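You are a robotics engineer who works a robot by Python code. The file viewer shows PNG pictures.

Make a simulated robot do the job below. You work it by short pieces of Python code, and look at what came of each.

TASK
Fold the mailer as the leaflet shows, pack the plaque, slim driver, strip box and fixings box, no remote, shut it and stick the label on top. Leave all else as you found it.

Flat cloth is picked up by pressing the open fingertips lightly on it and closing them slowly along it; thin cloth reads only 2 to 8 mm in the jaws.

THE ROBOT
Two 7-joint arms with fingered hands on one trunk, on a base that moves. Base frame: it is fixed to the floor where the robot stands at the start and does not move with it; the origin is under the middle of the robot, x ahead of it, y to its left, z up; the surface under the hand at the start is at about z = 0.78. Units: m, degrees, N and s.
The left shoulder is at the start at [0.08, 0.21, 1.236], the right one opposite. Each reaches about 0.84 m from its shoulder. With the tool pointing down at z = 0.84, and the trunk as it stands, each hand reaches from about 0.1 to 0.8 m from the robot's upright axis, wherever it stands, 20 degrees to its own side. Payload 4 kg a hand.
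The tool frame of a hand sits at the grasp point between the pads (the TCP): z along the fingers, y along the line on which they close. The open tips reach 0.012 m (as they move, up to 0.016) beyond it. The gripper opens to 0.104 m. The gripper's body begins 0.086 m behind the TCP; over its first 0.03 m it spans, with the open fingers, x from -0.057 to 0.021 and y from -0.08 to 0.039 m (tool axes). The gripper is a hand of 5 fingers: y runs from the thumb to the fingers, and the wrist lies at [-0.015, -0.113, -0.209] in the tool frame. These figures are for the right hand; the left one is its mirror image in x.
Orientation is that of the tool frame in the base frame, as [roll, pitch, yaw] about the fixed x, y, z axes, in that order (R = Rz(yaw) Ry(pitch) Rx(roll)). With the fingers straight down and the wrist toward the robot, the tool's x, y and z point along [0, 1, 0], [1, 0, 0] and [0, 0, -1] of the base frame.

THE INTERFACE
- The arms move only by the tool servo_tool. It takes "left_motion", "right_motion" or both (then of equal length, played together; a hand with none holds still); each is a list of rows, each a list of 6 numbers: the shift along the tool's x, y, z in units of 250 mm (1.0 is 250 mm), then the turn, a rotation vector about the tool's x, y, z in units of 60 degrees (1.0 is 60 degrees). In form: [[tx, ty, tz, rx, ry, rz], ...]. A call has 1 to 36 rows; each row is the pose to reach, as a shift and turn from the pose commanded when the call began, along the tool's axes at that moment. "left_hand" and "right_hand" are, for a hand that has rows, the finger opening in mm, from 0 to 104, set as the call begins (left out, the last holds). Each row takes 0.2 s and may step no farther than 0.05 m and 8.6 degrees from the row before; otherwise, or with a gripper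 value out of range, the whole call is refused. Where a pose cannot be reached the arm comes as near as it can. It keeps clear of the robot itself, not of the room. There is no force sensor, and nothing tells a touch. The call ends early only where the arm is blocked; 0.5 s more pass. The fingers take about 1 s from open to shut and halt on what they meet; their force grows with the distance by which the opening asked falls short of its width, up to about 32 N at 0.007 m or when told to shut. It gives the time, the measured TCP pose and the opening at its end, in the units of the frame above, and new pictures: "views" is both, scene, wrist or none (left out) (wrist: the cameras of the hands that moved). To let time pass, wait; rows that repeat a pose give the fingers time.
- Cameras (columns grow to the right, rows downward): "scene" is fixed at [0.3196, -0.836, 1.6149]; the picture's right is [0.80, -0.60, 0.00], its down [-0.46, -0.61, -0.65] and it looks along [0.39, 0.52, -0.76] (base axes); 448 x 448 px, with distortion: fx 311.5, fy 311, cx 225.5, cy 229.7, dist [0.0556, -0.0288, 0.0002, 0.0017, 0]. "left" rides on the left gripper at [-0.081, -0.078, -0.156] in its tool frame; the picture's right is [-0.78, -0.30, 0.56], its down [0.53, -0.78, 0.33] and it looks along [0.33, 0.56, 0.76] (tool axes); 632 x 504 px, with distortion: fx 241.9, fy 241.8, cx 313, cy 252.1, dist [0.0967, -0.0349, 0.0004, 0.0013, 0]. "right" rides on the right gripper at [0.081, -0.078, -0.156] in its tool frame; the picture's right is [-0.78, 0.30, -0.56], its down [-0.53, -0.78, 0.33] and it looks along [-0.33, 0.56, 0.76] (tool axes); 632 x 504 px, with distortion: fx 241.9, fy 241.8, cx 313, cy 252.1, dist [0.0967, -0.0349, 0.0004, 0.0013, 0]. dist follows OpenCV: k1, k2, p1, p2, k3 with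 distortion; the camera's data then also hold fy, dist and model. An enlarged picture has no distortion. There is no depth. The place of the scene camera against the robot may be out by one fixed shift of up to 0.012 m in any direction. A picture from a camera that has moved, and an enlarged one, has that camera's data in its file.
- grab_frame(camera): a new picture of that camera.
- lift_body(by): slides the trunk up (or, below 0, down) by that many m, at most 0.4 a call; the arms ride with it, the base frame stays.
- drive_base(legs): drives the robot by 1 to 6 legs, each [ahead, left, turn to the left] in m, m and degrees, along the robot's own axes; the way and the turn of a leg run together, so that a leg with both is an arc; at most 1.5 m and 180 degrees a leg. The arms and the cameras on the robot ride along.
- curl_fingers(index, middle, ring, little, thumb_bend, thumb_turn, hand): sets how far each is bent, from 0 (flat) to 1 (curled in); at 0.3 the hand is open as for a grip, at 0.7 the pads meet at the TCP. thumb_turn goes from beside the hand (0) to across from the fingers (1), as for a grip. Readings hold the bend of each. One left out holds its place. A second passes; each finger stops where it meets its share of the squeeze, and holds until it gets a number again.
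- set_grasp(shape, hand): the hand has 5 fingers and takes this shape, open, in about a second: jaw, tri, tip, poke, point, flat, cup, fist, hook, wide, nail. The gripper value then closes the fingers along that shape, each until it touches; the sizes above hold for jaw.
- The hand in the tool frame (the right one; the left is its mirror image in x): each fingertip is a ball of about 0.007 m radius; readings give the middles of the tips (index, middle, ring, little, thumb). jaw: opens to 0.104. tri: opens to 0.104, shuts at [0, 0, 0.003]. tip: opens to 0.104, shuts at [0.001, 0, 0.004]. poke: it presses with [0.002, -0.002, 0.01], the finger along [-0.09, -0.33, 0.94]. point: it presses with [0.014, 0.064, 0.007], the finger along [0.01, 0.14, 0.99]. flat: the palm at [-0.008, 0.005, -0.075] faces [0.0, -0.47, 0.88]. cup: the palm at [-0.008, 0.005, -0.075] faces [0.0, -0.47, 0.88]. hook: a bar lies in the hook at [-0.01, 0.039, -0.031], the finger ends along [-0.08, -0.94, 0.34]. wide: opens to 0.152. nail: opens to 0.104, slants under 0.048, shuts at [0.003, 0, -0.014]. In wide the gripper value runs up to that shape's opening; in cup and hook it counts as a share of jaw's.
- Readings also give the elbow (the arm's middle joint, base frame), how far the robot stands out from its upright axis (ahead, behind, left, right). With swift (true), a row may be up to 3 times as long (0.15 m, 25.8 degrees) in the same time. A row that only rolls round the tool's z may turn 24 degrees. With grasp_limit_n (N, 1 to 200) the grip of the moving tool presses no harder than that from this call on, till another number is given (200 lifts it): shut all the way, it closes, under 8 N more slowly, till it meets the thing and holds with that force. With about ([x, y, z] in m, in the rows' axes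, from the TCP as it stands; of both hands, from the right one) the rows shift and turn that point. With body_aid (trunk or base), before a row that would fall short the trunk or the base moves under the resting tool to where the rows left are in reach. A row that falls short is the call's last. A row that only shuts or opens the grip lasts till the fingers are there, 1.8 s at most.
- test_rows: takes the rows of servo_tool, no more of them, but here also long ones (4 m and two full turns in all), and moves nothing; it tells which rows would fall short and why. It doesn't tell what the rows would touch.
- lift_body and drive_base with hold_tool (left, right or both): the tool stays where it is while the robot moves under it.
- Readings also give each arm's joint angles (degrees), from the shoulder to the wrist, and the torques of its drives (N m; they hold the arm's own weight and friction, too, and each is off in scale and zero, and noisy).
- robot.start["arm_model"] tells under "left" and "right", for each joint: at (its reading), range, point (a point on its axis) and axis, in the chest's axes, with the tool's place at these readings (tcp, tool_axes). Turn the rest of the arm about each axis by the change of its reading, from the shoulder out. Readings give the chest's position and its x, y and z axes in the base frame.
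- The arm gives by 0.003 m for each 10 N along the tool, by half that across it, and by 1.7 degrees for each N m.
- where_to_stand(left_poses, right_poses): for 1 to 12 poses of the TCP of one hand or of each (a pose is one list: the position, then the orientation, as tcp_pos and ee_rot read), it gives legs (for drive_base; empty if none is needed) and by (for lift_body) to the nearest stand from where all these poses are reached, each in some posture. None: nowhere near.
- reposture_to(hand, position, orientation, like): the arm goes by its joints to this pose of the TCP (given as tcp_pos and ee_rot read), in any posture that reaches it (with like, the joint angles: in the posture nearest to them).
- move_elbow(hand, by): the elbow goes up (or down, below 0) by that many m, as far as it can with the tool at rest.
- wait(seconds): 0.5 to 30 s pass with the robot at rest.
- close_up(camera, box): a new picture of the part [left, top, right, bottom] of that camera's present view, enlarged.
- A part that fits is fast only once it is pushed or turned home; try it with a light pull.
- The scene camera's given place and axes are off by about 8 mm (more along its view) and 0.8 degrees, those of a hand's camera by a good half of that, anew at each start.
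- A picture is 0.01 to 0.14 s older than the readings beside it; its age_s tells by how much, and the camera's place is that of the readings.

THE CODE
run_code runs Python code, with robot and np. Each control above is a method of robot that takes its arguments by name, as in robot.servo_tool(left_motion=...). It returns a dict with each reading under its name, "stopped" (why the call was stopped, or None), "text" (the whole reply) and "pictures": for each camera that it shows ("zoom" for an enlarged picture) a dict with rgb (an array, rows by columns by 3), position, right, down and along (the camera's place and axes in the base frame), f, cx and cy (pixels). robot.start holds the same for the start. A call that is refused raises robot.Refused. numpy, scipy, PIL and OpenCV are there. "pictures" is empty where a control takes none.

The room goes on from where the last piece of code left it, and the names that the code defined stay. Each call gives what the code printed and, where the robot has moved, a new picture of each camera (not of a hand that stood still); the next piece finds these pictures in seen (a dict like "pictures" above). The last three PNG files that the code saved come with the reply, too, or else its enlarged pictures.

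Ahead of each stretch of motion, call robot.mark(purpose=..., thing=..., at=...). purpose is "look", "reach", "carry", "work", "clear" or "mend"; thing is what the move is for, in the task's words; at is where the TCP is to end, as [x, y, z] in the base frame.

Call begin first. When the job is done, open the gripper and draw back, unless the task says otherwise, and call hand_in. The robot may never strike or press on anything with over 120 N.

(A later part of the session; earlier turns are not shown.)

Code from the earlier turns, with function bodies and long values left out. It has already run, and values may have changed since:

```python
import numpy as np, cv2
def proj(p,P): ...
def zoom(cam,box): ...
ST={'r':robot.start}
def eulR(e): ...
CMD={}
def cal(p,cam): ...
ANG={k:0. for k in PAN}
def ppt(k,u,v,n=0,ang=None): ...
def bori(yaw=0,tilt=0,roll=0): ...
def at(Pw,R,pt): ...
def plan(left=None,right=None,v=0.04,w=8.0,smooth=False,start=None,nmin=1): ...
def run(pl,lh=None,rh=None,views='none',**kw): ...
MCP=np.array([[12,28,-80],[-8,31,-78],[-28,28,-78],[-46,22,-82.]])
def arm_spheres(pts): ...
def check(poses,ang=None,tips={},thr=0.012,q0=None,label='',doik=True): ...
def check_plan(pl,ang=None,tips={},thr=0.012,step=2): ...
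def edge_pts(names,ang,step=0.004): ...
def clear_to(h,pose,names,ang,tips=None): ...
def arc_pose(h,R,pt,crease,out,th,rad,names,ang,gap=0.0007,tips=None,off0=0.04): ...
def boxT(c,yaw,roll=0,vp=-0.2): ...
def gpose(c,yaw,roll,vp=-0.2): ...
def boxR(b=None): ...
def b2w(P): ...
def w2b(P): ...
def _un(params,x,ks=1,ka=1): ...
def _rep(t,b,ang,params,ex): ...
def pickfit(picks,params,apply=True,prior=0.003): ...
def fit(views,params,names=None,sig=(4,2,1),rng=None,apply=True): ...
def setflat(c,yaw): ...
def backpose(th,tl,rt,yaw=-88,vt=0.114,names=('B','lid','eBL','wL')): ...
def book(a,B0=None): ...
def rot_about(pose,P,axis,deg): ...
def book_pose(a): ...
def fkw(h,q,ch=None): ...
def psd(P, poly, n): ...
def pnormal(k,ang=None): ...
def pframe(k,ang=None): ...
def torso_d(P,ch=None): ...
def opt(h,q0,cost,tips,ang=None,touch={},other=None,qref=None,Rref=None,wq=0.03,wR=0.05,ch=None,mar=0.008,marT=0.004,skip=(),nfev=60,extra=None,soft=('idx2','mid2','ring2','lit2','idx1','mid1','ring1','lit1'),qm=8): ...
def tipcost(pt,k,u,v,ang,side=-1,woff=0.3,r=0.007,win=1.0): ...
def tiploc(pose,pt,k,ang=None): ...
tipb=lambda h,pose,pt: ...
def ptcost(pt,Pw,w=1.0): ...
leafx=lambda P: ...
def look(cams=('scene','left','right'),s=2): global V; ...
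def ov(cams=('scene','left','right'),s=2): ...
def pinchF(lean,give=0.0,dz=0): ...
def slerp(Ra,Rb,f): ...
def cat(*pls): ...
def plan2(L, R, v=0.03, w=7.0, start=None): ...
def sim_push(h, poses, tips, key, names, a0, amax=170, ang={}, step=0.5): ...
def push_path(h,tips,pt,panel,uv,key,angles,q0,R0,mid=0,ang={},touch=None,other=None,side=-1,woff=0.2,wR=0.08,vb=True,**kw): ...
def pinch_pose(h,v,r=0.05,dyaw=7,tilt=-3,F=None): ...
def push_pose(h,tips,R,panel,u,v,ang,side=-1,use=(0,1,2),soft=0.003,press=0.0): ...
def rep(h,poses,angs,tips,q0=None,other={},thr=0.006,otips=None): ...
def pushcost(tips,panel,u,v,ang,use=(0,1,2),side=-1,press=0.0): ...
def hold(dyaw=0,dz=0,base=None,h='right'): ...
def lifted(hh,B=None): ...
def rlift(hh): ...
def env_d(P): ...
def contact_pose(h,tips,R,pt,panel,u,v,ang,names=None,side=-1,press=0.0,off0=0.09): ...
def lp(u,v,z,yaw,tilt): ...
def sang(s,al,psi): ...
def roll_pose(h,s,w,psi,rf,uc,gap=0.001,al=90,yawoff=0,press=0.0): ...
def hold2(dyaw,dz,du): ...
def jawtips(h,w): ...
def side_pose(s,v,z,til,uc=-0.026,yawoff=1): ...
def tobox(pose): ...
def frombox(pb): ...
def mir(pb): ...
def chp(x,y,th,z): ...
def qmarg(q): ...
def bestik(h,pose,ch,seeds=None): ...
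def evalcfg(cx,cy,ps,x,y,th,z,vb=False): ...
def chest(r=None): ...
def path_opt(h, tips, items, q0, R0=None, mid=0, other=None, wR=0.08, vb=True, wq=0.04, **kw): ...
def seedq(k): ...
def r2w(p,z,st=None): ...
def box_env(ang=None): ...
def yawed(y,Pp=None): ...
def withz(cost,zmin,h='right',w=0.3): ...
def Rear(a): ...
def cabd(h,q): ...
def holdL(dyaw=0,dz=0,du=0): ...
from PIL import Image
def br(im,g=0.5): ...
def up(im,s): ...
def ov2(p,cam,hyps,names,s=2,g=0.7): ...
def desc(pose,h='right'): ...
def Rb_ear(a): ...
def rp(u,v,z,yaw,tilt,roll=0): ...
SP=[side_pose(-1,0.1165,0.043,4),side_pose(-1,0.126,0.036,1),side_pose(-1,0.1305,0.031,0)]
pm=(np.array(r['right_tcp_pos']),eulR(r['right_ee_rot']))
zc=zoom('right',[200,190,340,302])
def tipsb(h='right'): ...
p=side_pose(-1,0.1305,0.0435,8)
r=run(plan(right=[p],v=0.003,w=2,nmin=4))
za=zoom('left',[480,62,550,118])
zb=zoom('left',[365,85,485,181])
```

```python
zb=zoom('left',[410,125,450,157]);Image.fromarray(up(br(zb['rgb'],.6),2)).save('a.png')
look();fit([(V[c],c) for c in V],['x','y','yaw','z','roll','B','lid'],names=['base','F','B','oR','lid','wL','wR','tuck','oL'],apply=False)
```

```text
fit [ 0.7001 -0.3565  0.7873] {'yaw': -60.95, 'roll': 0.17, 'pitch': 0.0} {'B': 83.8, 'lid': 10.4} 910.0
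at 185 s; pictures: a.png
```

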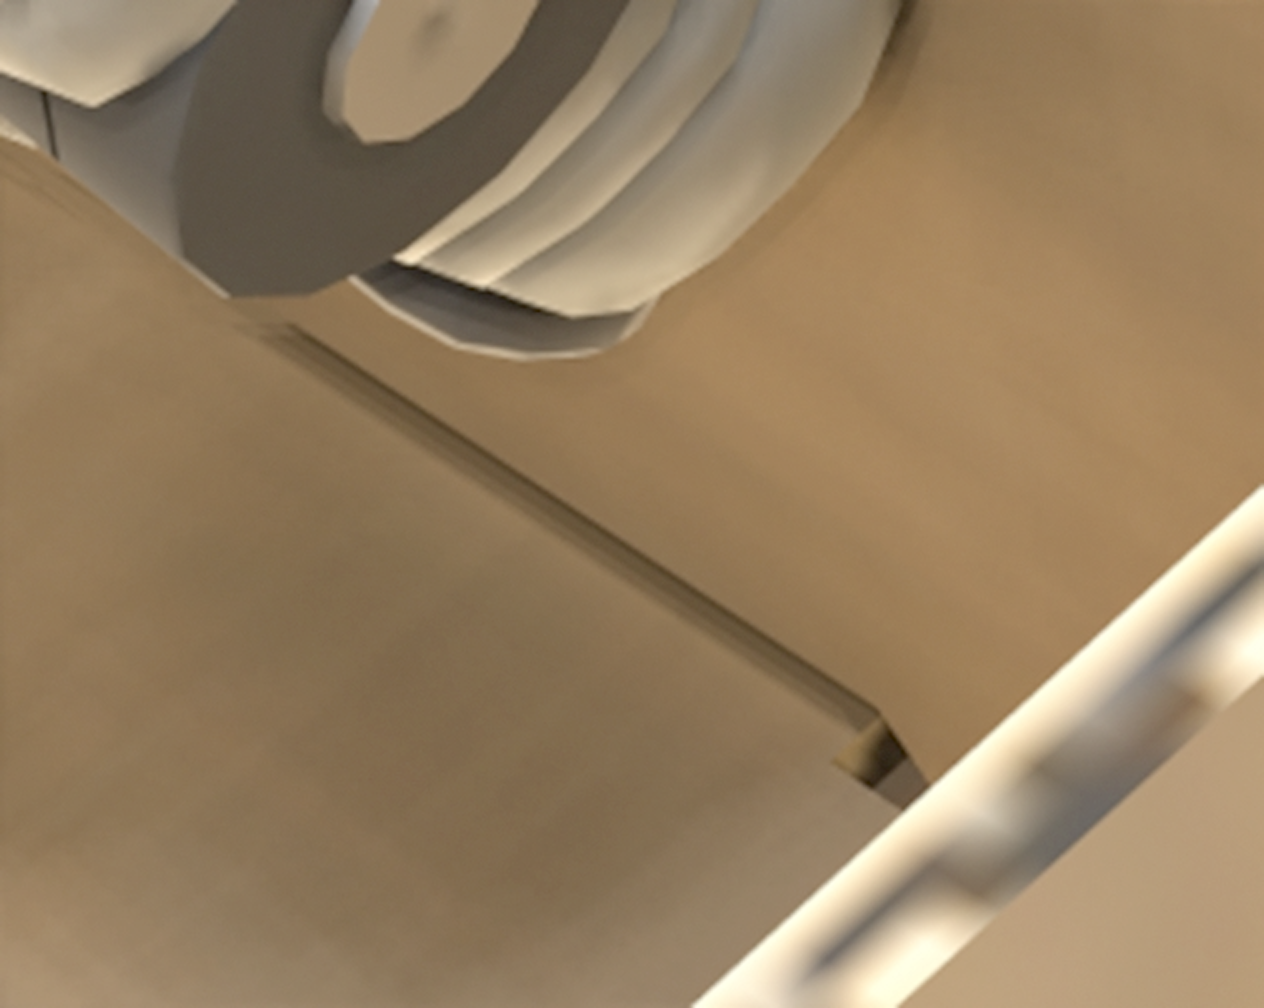

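```python
r=run(plan(right=[side_pose(-1,0.1305,0.037,2),side_pose(-1,0.131,0.030,-3)],v=0.003,w=2.5,nmin=4))
print(tipsb().round(1),r['right_fingertips'])
za=zoom('left',[480,62,550,118]);zb=zoom('left',[410,125,450,157])
Image.fromarray(np.hstack([br(za['rgb'],.7),br(zb['rgb'],.6)])).save('a.png')
```

```text
t 186.0 stopped None
left tcp [0.6816, -0.2737, 0.8367] rot [-177.1, -0.3, 19.0] w 0.0001 elbow [0.4441, 0.0029, 1.1663] q [28.2, 42.9, -82.9, 49.3, 77.6, -40.3, -53.9]
right tcp [0.5726, -0.3976, 0.8224] rot [-177.6, 0.2, 117.1] w 0.0107 elbow [0.1895, -0.4702, 1.0844] q [-78.9, 6.0, 69.3, 74.6, 13.0, -46.2, -33.7]
base [0.1499, -0.2829, -8.3] chest [0.1508, -0.2817, 1.384]
 err right [-0.6  0.3  5.9] 0.63 tau [0.0, 2.13, -1.04, 2.04, 0.12, 0.45, 0.1]
["right joints allow a turn about the tool's z of: [150.0, -110.0]"]
[[ -29.3 -119.8   36.7]
 [ -15.6 -119.    36.3]
 [   2.  -118.7   41. ]
 [  17.9 -119.    52.7]
 [ -26.3 -137.7   38.7]] [[0.003, 0.0114, 0.0027], [-0.0107, 0.0125, 0.0031], [-0.0283, 0.0129, -0.0015], [-0.0442, 0.0124, -0.0132], [-0.0003, -0.0065, 0.0015]]
at 186 s; pictures: scene, right, a.png
```

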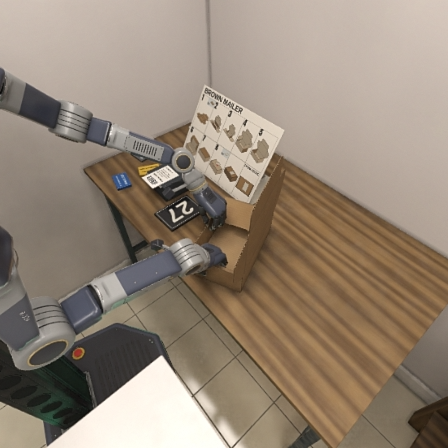

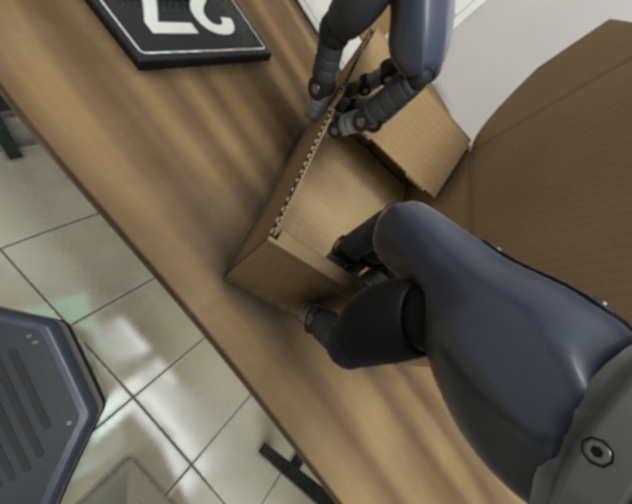

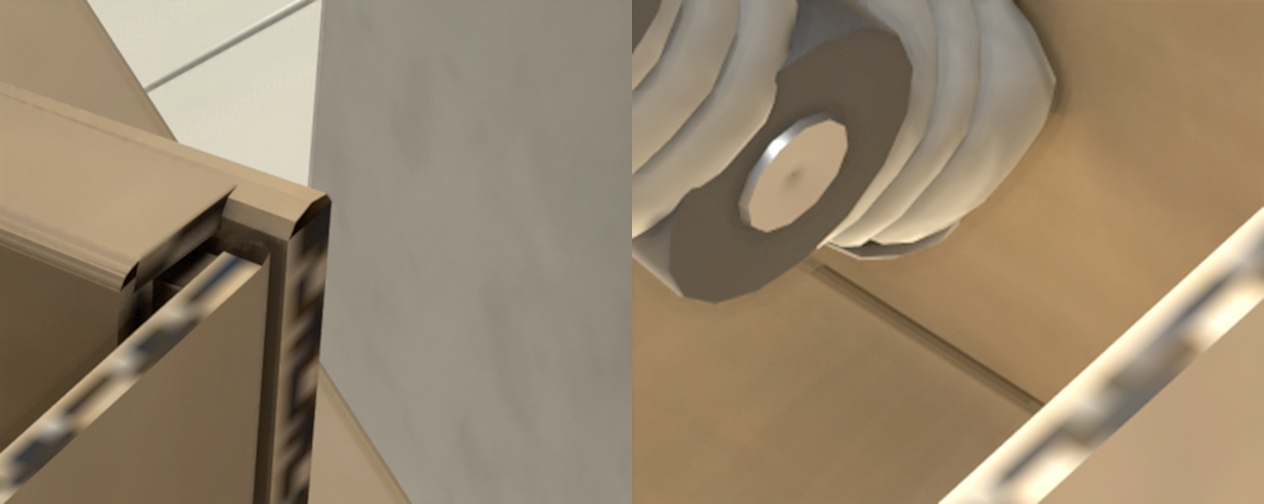

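```python
def spine_dirs(z,u=-84,S='R'):
    s=1 if S=='L' else -1;q=cal(z,z.get('cam','left'));o=[]
    for a in (70,80,90,100,110):
        A={'o'+S:90,'s'+S:a,'i'+S:180-a};P=np.array([b2w(ppt('s'+S,u,s*v,-1.5,A)) for v in (222.3,228.5)]);uv,_=proj(q,P);d=uv[1]-uv[0];o.append((a,round(np.degrees(np.arctan2(d[1],-d[0])),1),round(np.hypot(*d),1)))
    return o
print(spine_dirs(za))
r=run(plan(right=[side_pose(-1,0.131,0.022,-4)],v=0.003,w=2.5,nmin=4))
print(tipsb().round(1),r['right_fingertips'])
za=zoom('left',[480,62,550,118]);zb=zoom('left',[410,125,450,157])
Image.fromarray(up(br(za['rgb'],.7),2)).save('a.png')
def stretch(im):
    f=im.astype(float);lo,hi=np.percentile(f,3,axis=(0,1)),np.percentile(f,90,axis=(0,1));return np.clip((f-lo)/(hi-lo)*230,0,255).astype(np.uint8)
Image.fromarray(up(stretch(zb['rgb']),2)).save('b.png')
```

```text
[(70, np.float64(30.5), np.float64(111.6)), (80, np.float64(36.9), np.float64(127.0)), (90, np.float64(42.0), np.float64(139.6)), (100, np.float64(46.2), np.float64(148.6)), (110, np.float64(50.1), np.float64(153.8))]
t 187.2 stopped None
left tcp [0.6805, -0.2735, 0.837] rot [-177.1, -0.3, 19.0] w 0.0003 elbow [0.4441, 0.0029, 1.1663] q [28.1, 42.9, -82.9, 49.1, 77.8, -40.3, -54.1]
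right tcp [0.5747, -0.3982, 0.8207] rot [-177.3, 0.2, 116.8] w 0.0118 elbow [0.1942, -0.46, 1.089] q [-77.4, 7.4, 69.3, 73.5, 11.9, -46.1, -34.9]
base [0.1499, -0.2828, -8.2] chest [0.1486, -0.2813, 1.3857]
 err right [ 1.5 -0.4 12.2] 1.35 tau [-1.48, 0.33, -1.49, -1.74, -0.07, -0.2, -0.04]
["right joints allow a turn about the tool's z of: [140.0, -100.0]"]
[[ -31.3 -120.8   35.4]
 [ -13.3 -119.2   35.3]
 [   2.5 -119.    38.7]
 [  17.7 -119.4   50. ]
 [ -25.5 -137.7   38.3]] [[0.0065, 0.0088, 0.0024], [-0.0114, 0.0108, 0.0024], [-0.0272, 0.0112, -0.0009], [-0.0425, 0.0106, -0.0122], [0.0003, -0.0081, 0.0003]]
at 187 s; pictures: scene, a.png, b.png
```

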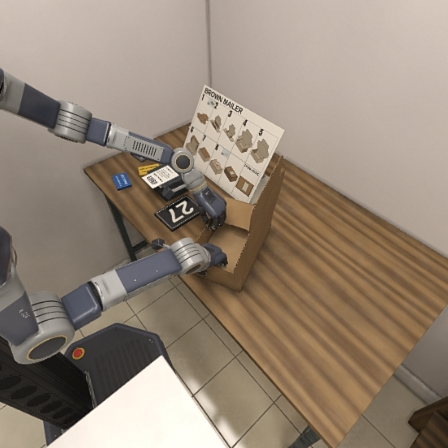

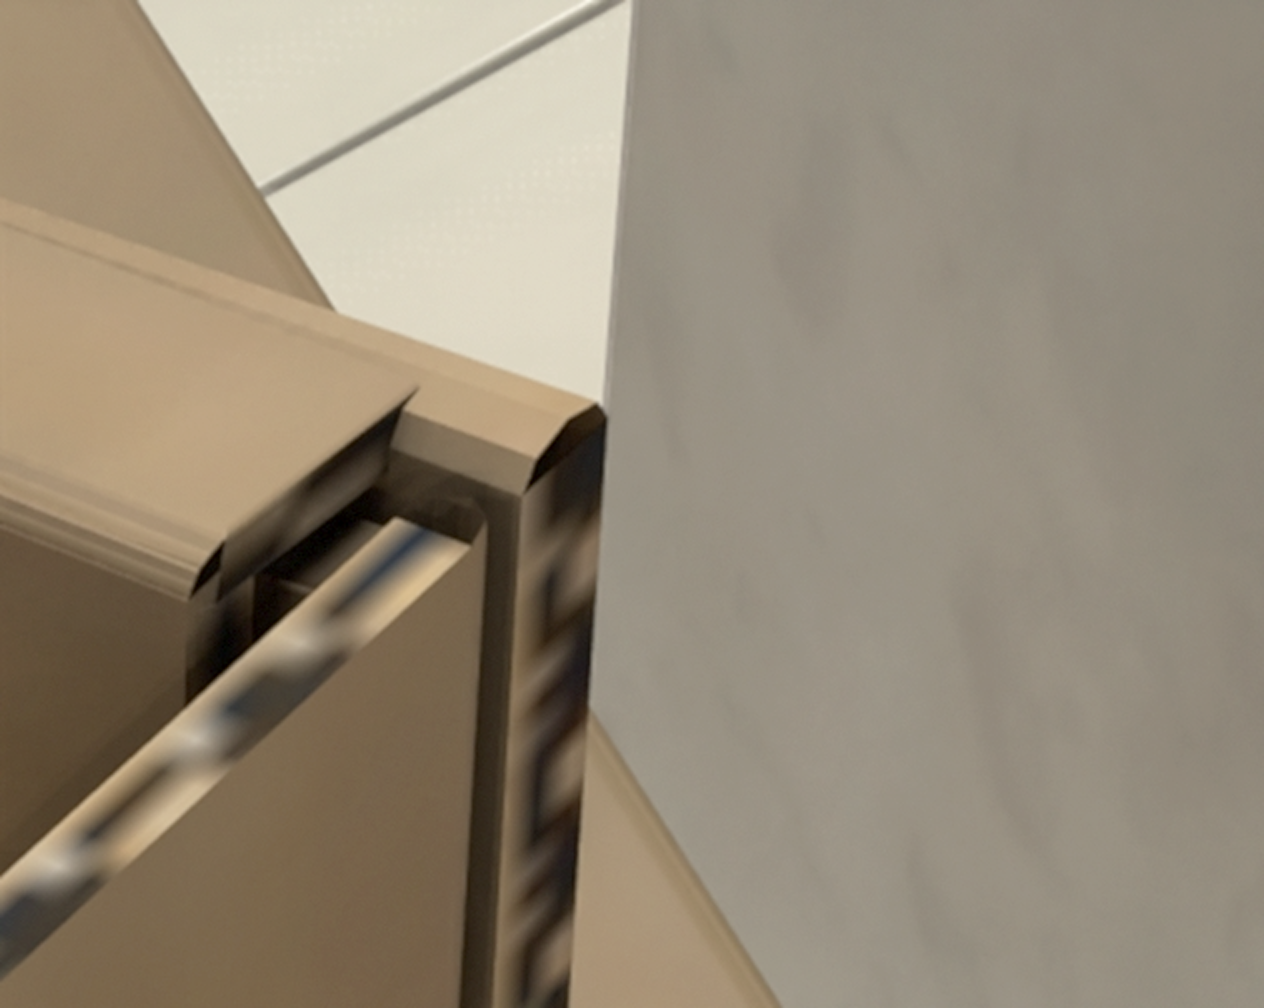

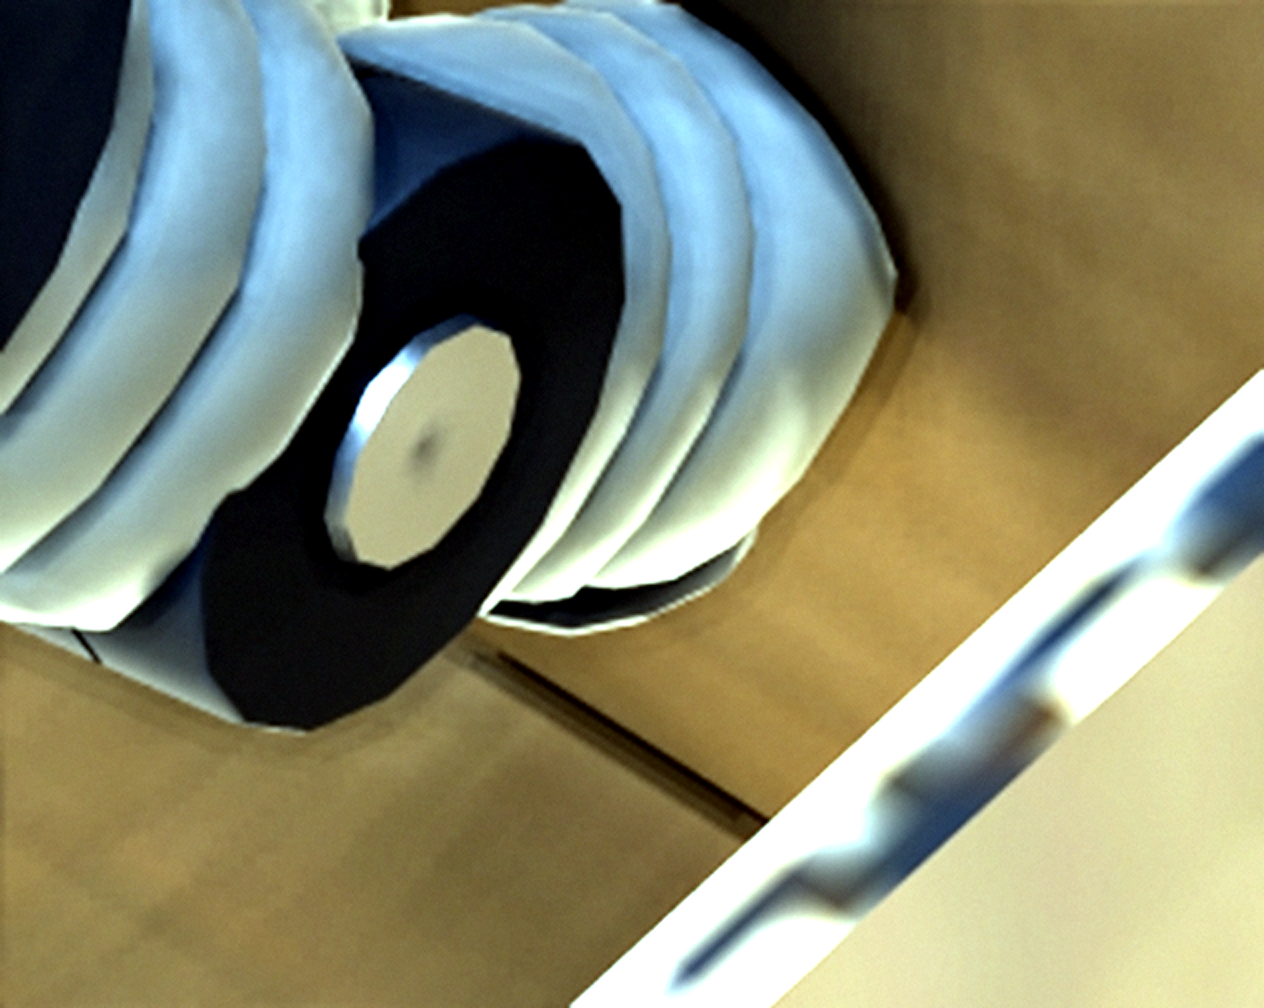

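```python
print(MCP)
r=run(plan(right=[side_pose(-1,0.130,0.028,0),side_pose(-1,0.1295,0.012,4)],v=0.005,w=2.5,nmin=4),rh=0,grasp_limit_n=7)
print(tipsb().round(1),r['right_fingertips'])
za=zoom('left',[480,62,550,118]);zb=zoom('left',[380,40,500,136])
Image.fromarray(up(br(za['rgb'],.7),2)).save('a.png');Image.fromarray(br(zb['rgb'],.7)).save('b.png')
```

```text
[[ 12.  28. -80.]
 [ -8.  31. -78.]
 [-28.  28. -78.]
 [-46.  22. -82.]]
t 188.7 stopped None
left tcp [0.6819, -0.2738, 0.8374] rot [-177.1, -0.3, 19.0] w 0.0003 elbow [0.4417, 0.0024, 1.1652] q [28.4, 42.9, -83.1, 49.5, 77.4, -40.4, -53.7]
right tcp [0.5743, -0.3978, 0.8032] rot [175.5, 0.2, 117.0] w 0.0142 elbow [0.177, -0.5103, 1.0862] q [-83.0, -1.5, 66.2, 70.8, 24.8, -32.3, -34.6]
base [0.15, -0.2827, -8.2] chest [0.1517, -0.2802, 1.3857]
 err right [ 0.2 -0.4  4.7] 0.55 tau [-0.38, 0.31, -0.3, 2.86, 0.17, 0.51, 0.04]
["right joints allow a turn about the tool's z of: [0.0, 0.0]"]
[[ -31.3 -118.9   18.6]
 [ -15.2 -118.1   18.1]
 [   1.5 -119.2   21.7]
 [  17.5 -119.8   33.8]
 [ -25.3 -138.7   18.9]] [[0.006, 0.0106, 0.0029], [-0.0101, 0.0116, 0.0036], [-0.0268, 0.0111, 0.0], [-0.0429, 0.0118, -0.0121], [-0.0004, -0.009, 0.0011]]
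at 189 s; pictures: scene, right, a.png, b.png
```

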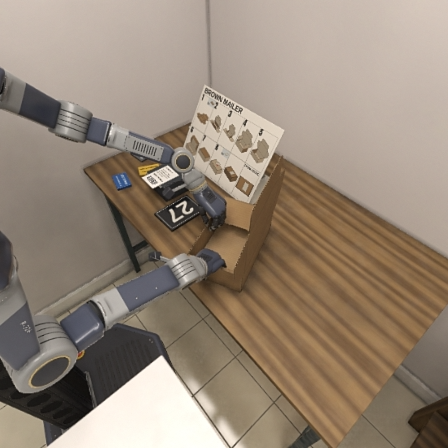

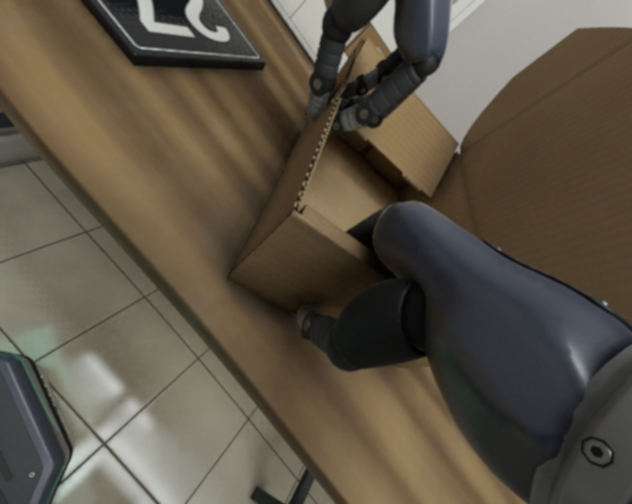

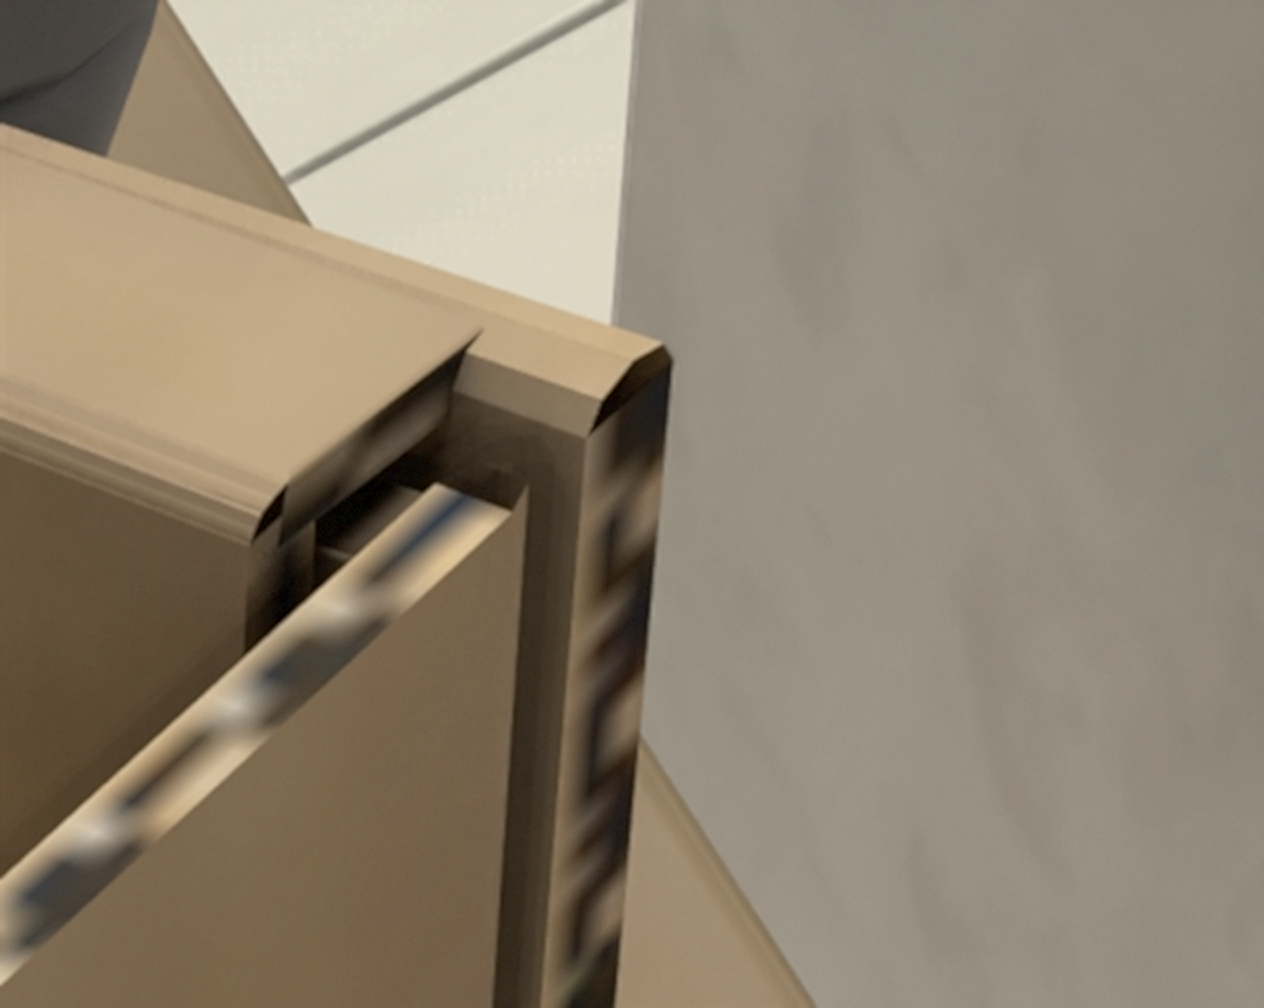

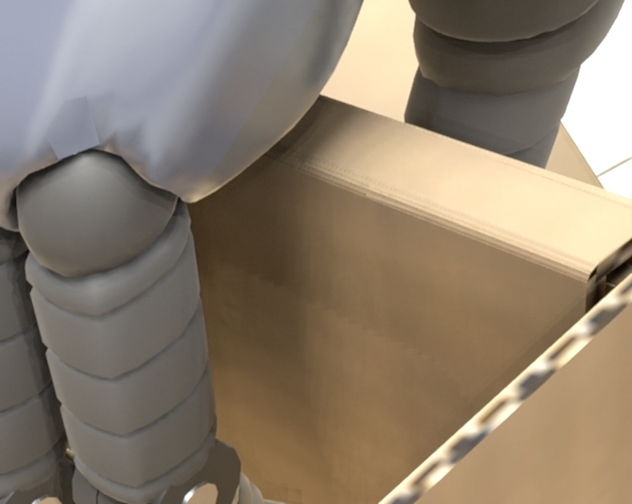

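```python
r=run(plan(right=[side_pose(-1,0.1295,0.002,4)],v=0.003,w=2.5,nmin=4))
print(tipsb().round(1),r['right_fingertips'])
za=zoom('left',[480,62,550,118]);zb=zoom('left',[400,120,460,168])
Image.fromarray(up(br(za['rgb'],.7),2)).save('a.png');Image.fromarray(br(zb['rgb'],.7)).save('b.png')
```

```text
t 189.9 stopped None
left tcp [0.6831, -0.2729, 0.8366] rot [-177.2, -0.4, 19.1] w 0.0003 elbow [0.4417, 0.0024, 1.1652] q [28.3, 42.9, -83.0, 49.4, 77.5, -40.2, -53.7]
right tcp [0.574, -0.3978, 0.7949] rot [175.4, 0.4, 117.0] w 0.0122 elbow [0.1803, -0.5029, 1.0878] q [-82.1, 0.0, 67.1, 68.6, 25.6, -31.2, -37.9]
base [0.1499, -0.2828, -8.2] chest [0.1515, -0.2803, 1.3858]
 err right [-0.1 -0.4  6.4] 0.73 tau [-0.21, 0.41, -0.32, 1.97, 0.03, 0.33, 0.1]
["right joints allow a turn about the tool's z of: [0.0, 0.0]"]
[[ -31.5 -119.1   10.3]
 [ -15.3 -118.4    9.8]
 [   1.9 -119.3   12.6]
 [  19.3 -119.7   25.5]
 [ -26.  -140.9   10. ]] [[0.006, 0.0106, 0.0029], [-0.0101, 0.0116, 0.0036], [-0.0274, 0.0112, 0.0009], [-0.0449, 0.0122, -0.0118], [0.0001, -0.011, 0.0015]]
at 190 s; pictures: scene, right, a.png, b.png
```

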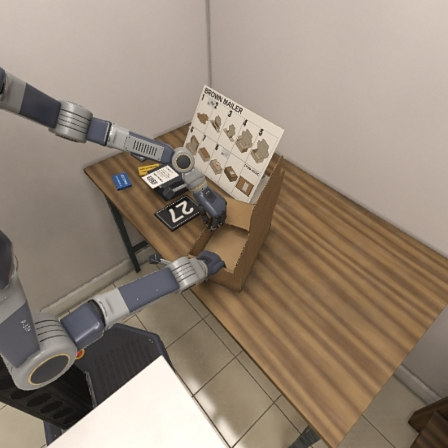

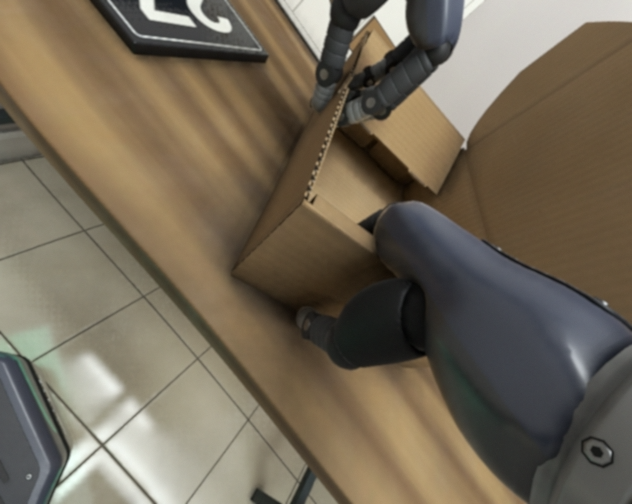

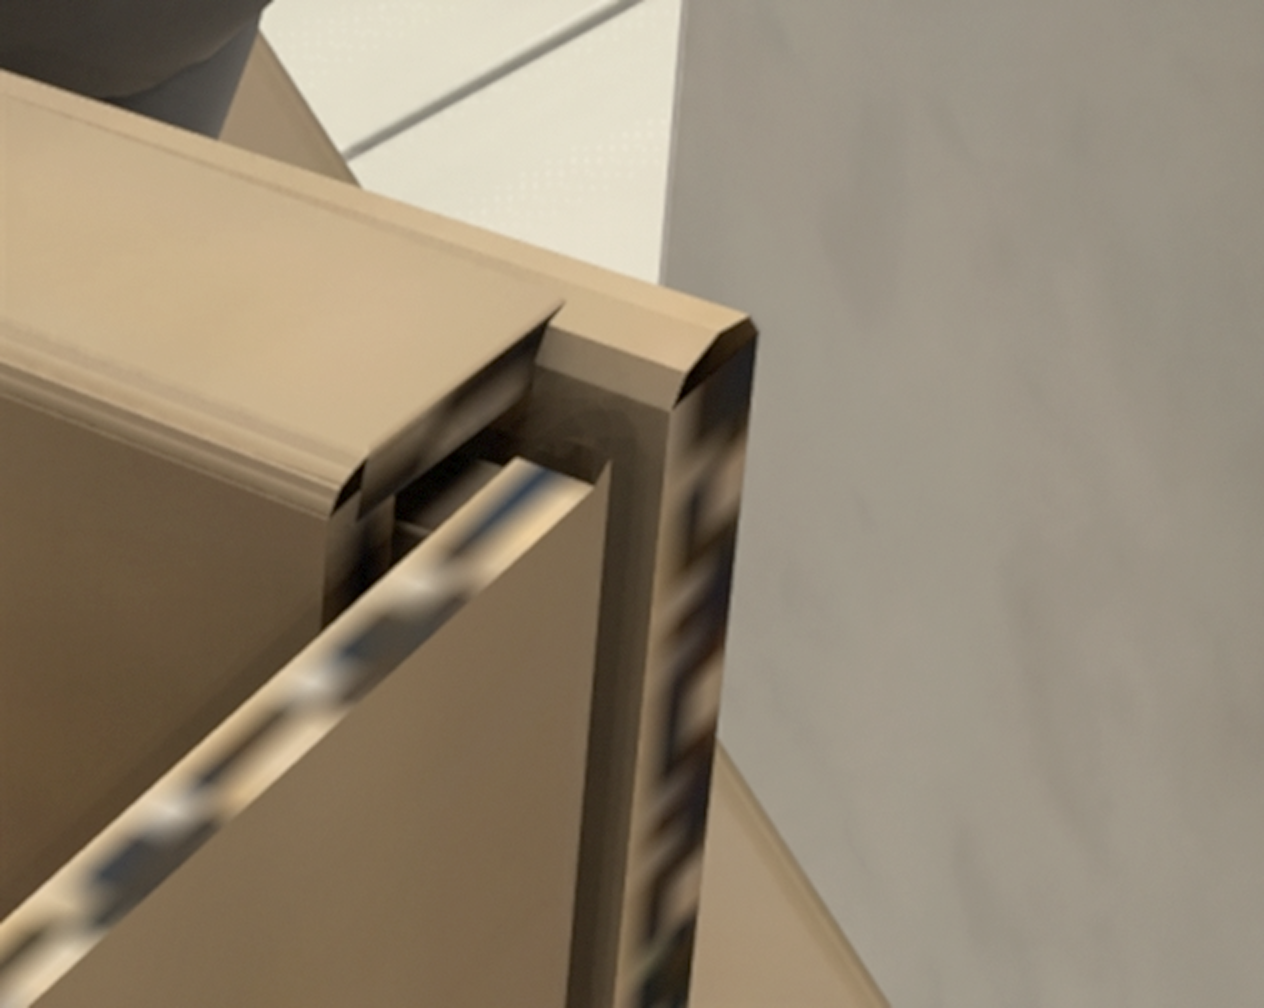

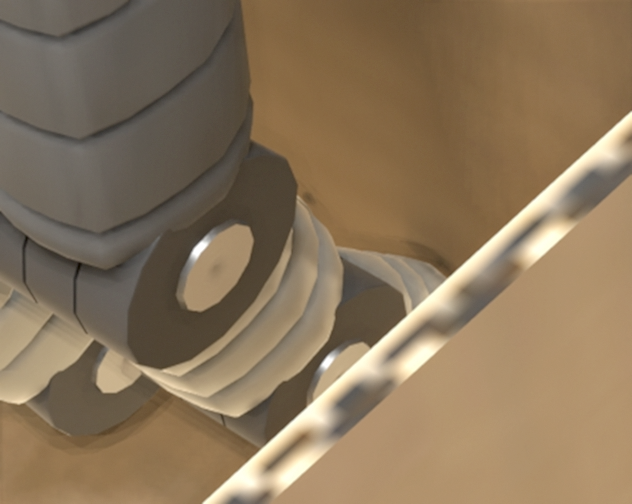

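```python
za=zoom('right',[290,170,430,282]);zb=zoom('left',[360,20,480,116]);zc=zoom('scene',[180,225,250,295])
Image.fromarray(np.hstack([br(za['rgb'],.6),br(zb['rgb'],.6)])).save('a.png');Image.fromarray(up(br(zc['rgb'],.7),2)).save('b.png')
print(r['right_joint torques'])
```

```text
[-0.21, 0.41, -0.32, 1.97, 0.03, 0.33, 0.1]
at 190 s; pictures: a.png, b.png
```

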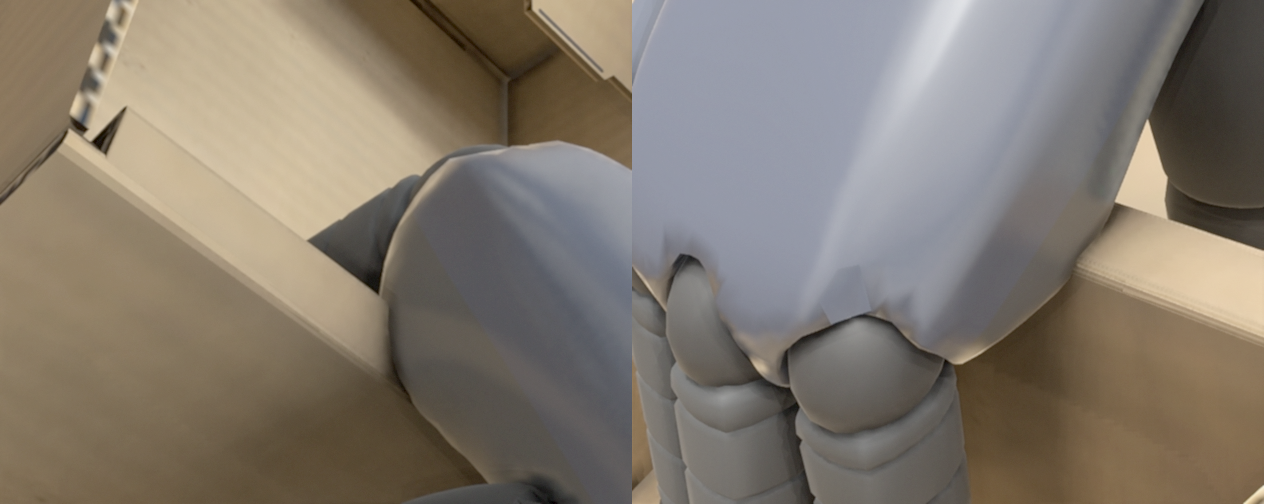

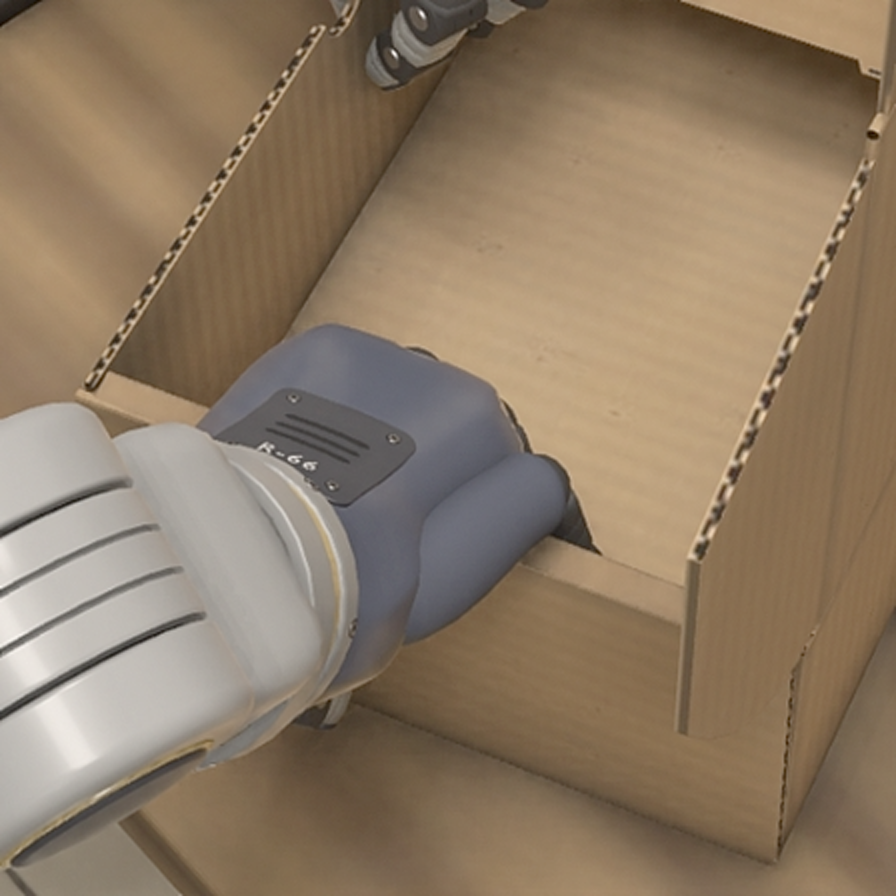

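```python
r=run(plan(right=[side_pose(-1,0.1295,0.002,8),side_pose(-1,0.1295,-0.007,8)],v=0.003,w=2.5,nmin=4))
print(tipsb().round(1),r['right_fingertips'])
za=zoom('left',[480,62,550,118])
Image.fromarray(up(br(za['rgb'],.7),2)).save('a.png')
```

```text
t 191.4 stopped None
left tcp [0.6804, -0.2725, 0.8364] rot [-177.2, -0.4, 19.1] w 0.0003 elbow [0.4428, 0.0039, 1.1647] q [28.1, 42.9, -82.9, 49.1, 77.6, -40.2, -53.9]
right tcp [0.5763, -0.3976, 0.7928] rot [172.5, 0.9, 116.8] w 0.0129 elbow [0.1756, -0.5133, 1.0874] q [-83.0, -1.7, 66.2, 67.4, 30.9, -26.5, -40.7]
base [0.1499, -0.2828, -8.2] chest [0.1485, -0.2782, 1.3857]
 err right [ 2.5 -0.1 13.3] 1.07 tau [1.87, -2.96, 0.91, -4.37, -0.69, -1.59, 0.04]
["right joints allow a turn about the tool's z of: [0.0, 0.0]"]
[[ -30.6 -118.3    8. ]
 [ -14.4 -116.2    8.4]
 [   2.9 -118.1   12.2]
 [  18.6 -120.1   25.3]
 [ -24.8 -139.9    6.5]] [[0.0061, 0.0091, 0.0034], [-0.0101, 0.0116, 0.0036], [-0.0275, 0.0105, -0.0001], [-0.0434, 0.0106, -0.013], [-0.0002, -0.0124, 0.0022]]
at 191 s; pictures: scene, right, a.png
```

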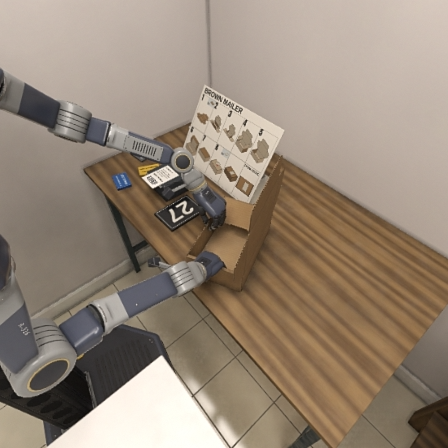

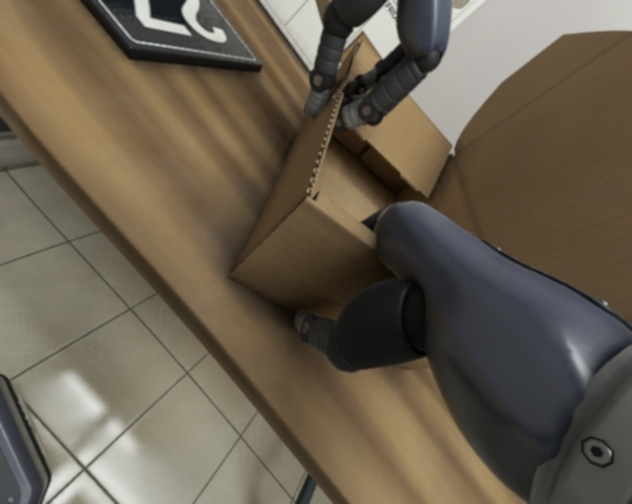

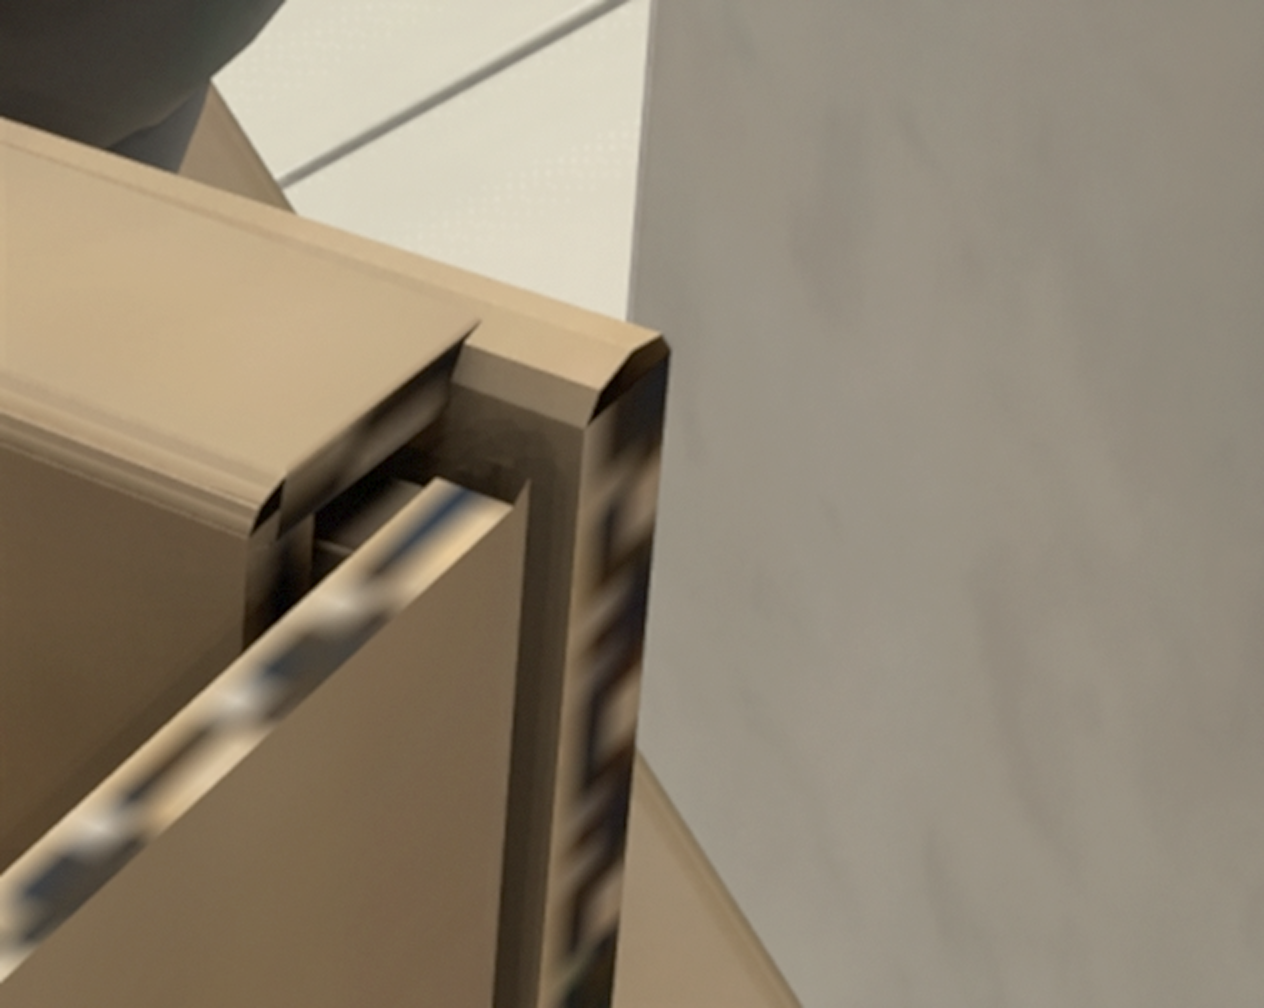

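```python
look();ANG.update({'oR':90,'sR':84,'iR':96,'eFR':90,'eBR':90})
fit([(V[c],c) for c in V],['x','y','yaw','B','lid','F'],rng={'B':4,'lid':4})
fit([(V[c],c) for c in V],['iL'],rng={'iL':20})
def lside(v,z,til,uc=-0.04,hd=90,ro=0): return at(b2w([uc,v,z]),bori(hd,til,ro),[0,0,0.004])
JL=lambda w:jawtips('left',w)
A_={'oL':87,'sL':66,'iL':58}
cand=[(lside(0.112,0.135,-8),80,A_),(lside(0.113,0.075,-10),76,A_),(lside(0.116,0.055,-10),62,{'oL':88,'sL':72,'iL':64}),(lside(0.123,0.038,-4),35,{'oL':89,'sL':84,'iL':76}),(lside(0.1305,0.03,0),10,{'oL':90,'sL':88,'iL':92})]
q=np.array([30,43,-80,50,40,-50,20.])
for p,w,a in cand:
    print(desc(p,'left'),(np.array([tipb('left',p,t) for t in JL(w)])[[0,1,4]]*1000).tolist())
    Q=check({'left':p,'right':CMD['right']},a,{'left':JL(w)},0.015,{'left':q});q=Q['left']
ov(['right'])
```

```text
fit [ 0.7046 -0.3596  0.7825] {'yaw': -60.9, 'roll': 0.0, 'pitch': 0.0} {'B': 89.0, 'lid': 0.6, 'F': 89.7} 1200.1
fit [ 0.7046 -0.3596  0.7825] {'yaw': -60.9, 'roll': 0.0, 'pitch': 0.0} {'iL': 55.7} 1228.2
tcp [-0.04   0.113  0.139] z [ 0.   -0.14 -0.99] y [-0.    0.99 -0.14] wr [-0.06  0.03  0.36] [[-34.0, 159.0, 129.0], [-51.0, 159.0, 128.0], [-40.0, 65.0, 143.0]]
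 l q[3, 55, -67, 39, 22, -68, 81] el[0.5, -0.09, 1.21]; r q[-82, 1, 70, 63, 38, -26, -53] el[0.18, -0.49, 1.09]; r.th1-table -13; r.mid2-base -6; r.palm-eFR -10; r.palm-eBR -4; r.palm-oR -14; r.palm-sR -15; r.palm-iR -15; LR th1-mid0 173
tcp [-0.04   0.114  0.079] z [-0.   -0.17 -0.98] y [ 0.    0.98 -0.17] wr [-0.06  0.04  0.3 ] [[-34.0, 157.0, 68.0], [-51.0, 157.0, 67.0], [-40.0, 68.0, 85.0]]
 l q[-6, 55, -65, 19, 26, -55, 78] el[0.49, -0.12, 1.21]; l.mid2-oL 14; r q[-82, 1, 70, 63, 38, -26, -53] el[0.18, -0.49, 1.09]; r.th1-table -13; r.mid2-base -6; r.palm-eFR -10; r.palm-eBR -4; r.palm-oR -14; r.palm-sR -15; r.palm-iR -15; LR th1-mid0 156
tcp [-0.04   0.117  0.059] z [-0.   -0.17 -0.98] y [ 0.    0.98 -0.17] wr [-0.06  0.04  0.28] [[-34.0, 154.0, 49.0], [-51.0, 153.0, 48.0], [-40.0, 78.0, 63.0]]
 l q[-13, 56, -63, 7, 28, -48, 76] el[0.49, -0.15, 1.21]; l.mid2-oL 12; l.th1-iL 11; r q[-82, 1, 70, 63, 38, -26, -53] el[0.18, -0.49, 1.09]; r.th1-table -13; r.mid2-base -6; r.palm-eFR -10; r.palm-eBR -4; r.palm-oR -14; r.palm-sR -15; r.palm-iR -15; LR th1-mid0 160
tcp [-0.04   0.123  0.042] z [-0.   -0.07 -1.  ] y [ 0.    1.   -0.07] wr [-0.05  0.02  0.26] [[-34.0, 147.0, 37.0], [-51.0, 147.0, 36.0], [-40.0, 98.0, 41.0]]
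 l q[-17, 55, -66, 2, 24, -43, 84] el[0.48, -0.17, 1.21] FAIL 0.009; l.lit2-F 13; l.mid2-eFL 11; l.mid2-oL 7; l.th1-iL 5; r q[-82, 1, 70, 63, 38, -26, -53] el[0.18, -0.49, 1.09]; r.th1-table -13; r.mid2-base -6; r.palm-eFR -10; r.palm-eBR -4; r.palm-oR -14; r.palm-sR -15; r.palm-iR -15; LR wristj-palm 159
tcp [-0.04   0.131  0.034] z [ 0.  0. -1.] y [-0.  1.  0.] wr [-0.06  0.02  0.24] [[-34.0, 143.0, 30.0], [-51.0, 143.0, 30.0], [-40.0, 118.0, 31.0]]
 l q[-18, 53, -70, 2, 21, -41, 90] el[0.48, -0.17, 1.2] FAIL 0.021; l.lit2-F 8; l.th1-eFL 5; l.mid2-oL 3; l.lit0-sL 14; l.th1-iL 3; r q[-82, 1, 70, 63, 38, -26, -53] el[0.18, -0.49, 1.09]; r.th1-table -13; r.mid2-base -6; r.palm-eFR -10; r.palm-eBR -4; r.palm-oR -14; r.palm-sR -15; r.palm-iR -15; LR wristj-palm 143
at 191 s; pictures: r.png
```

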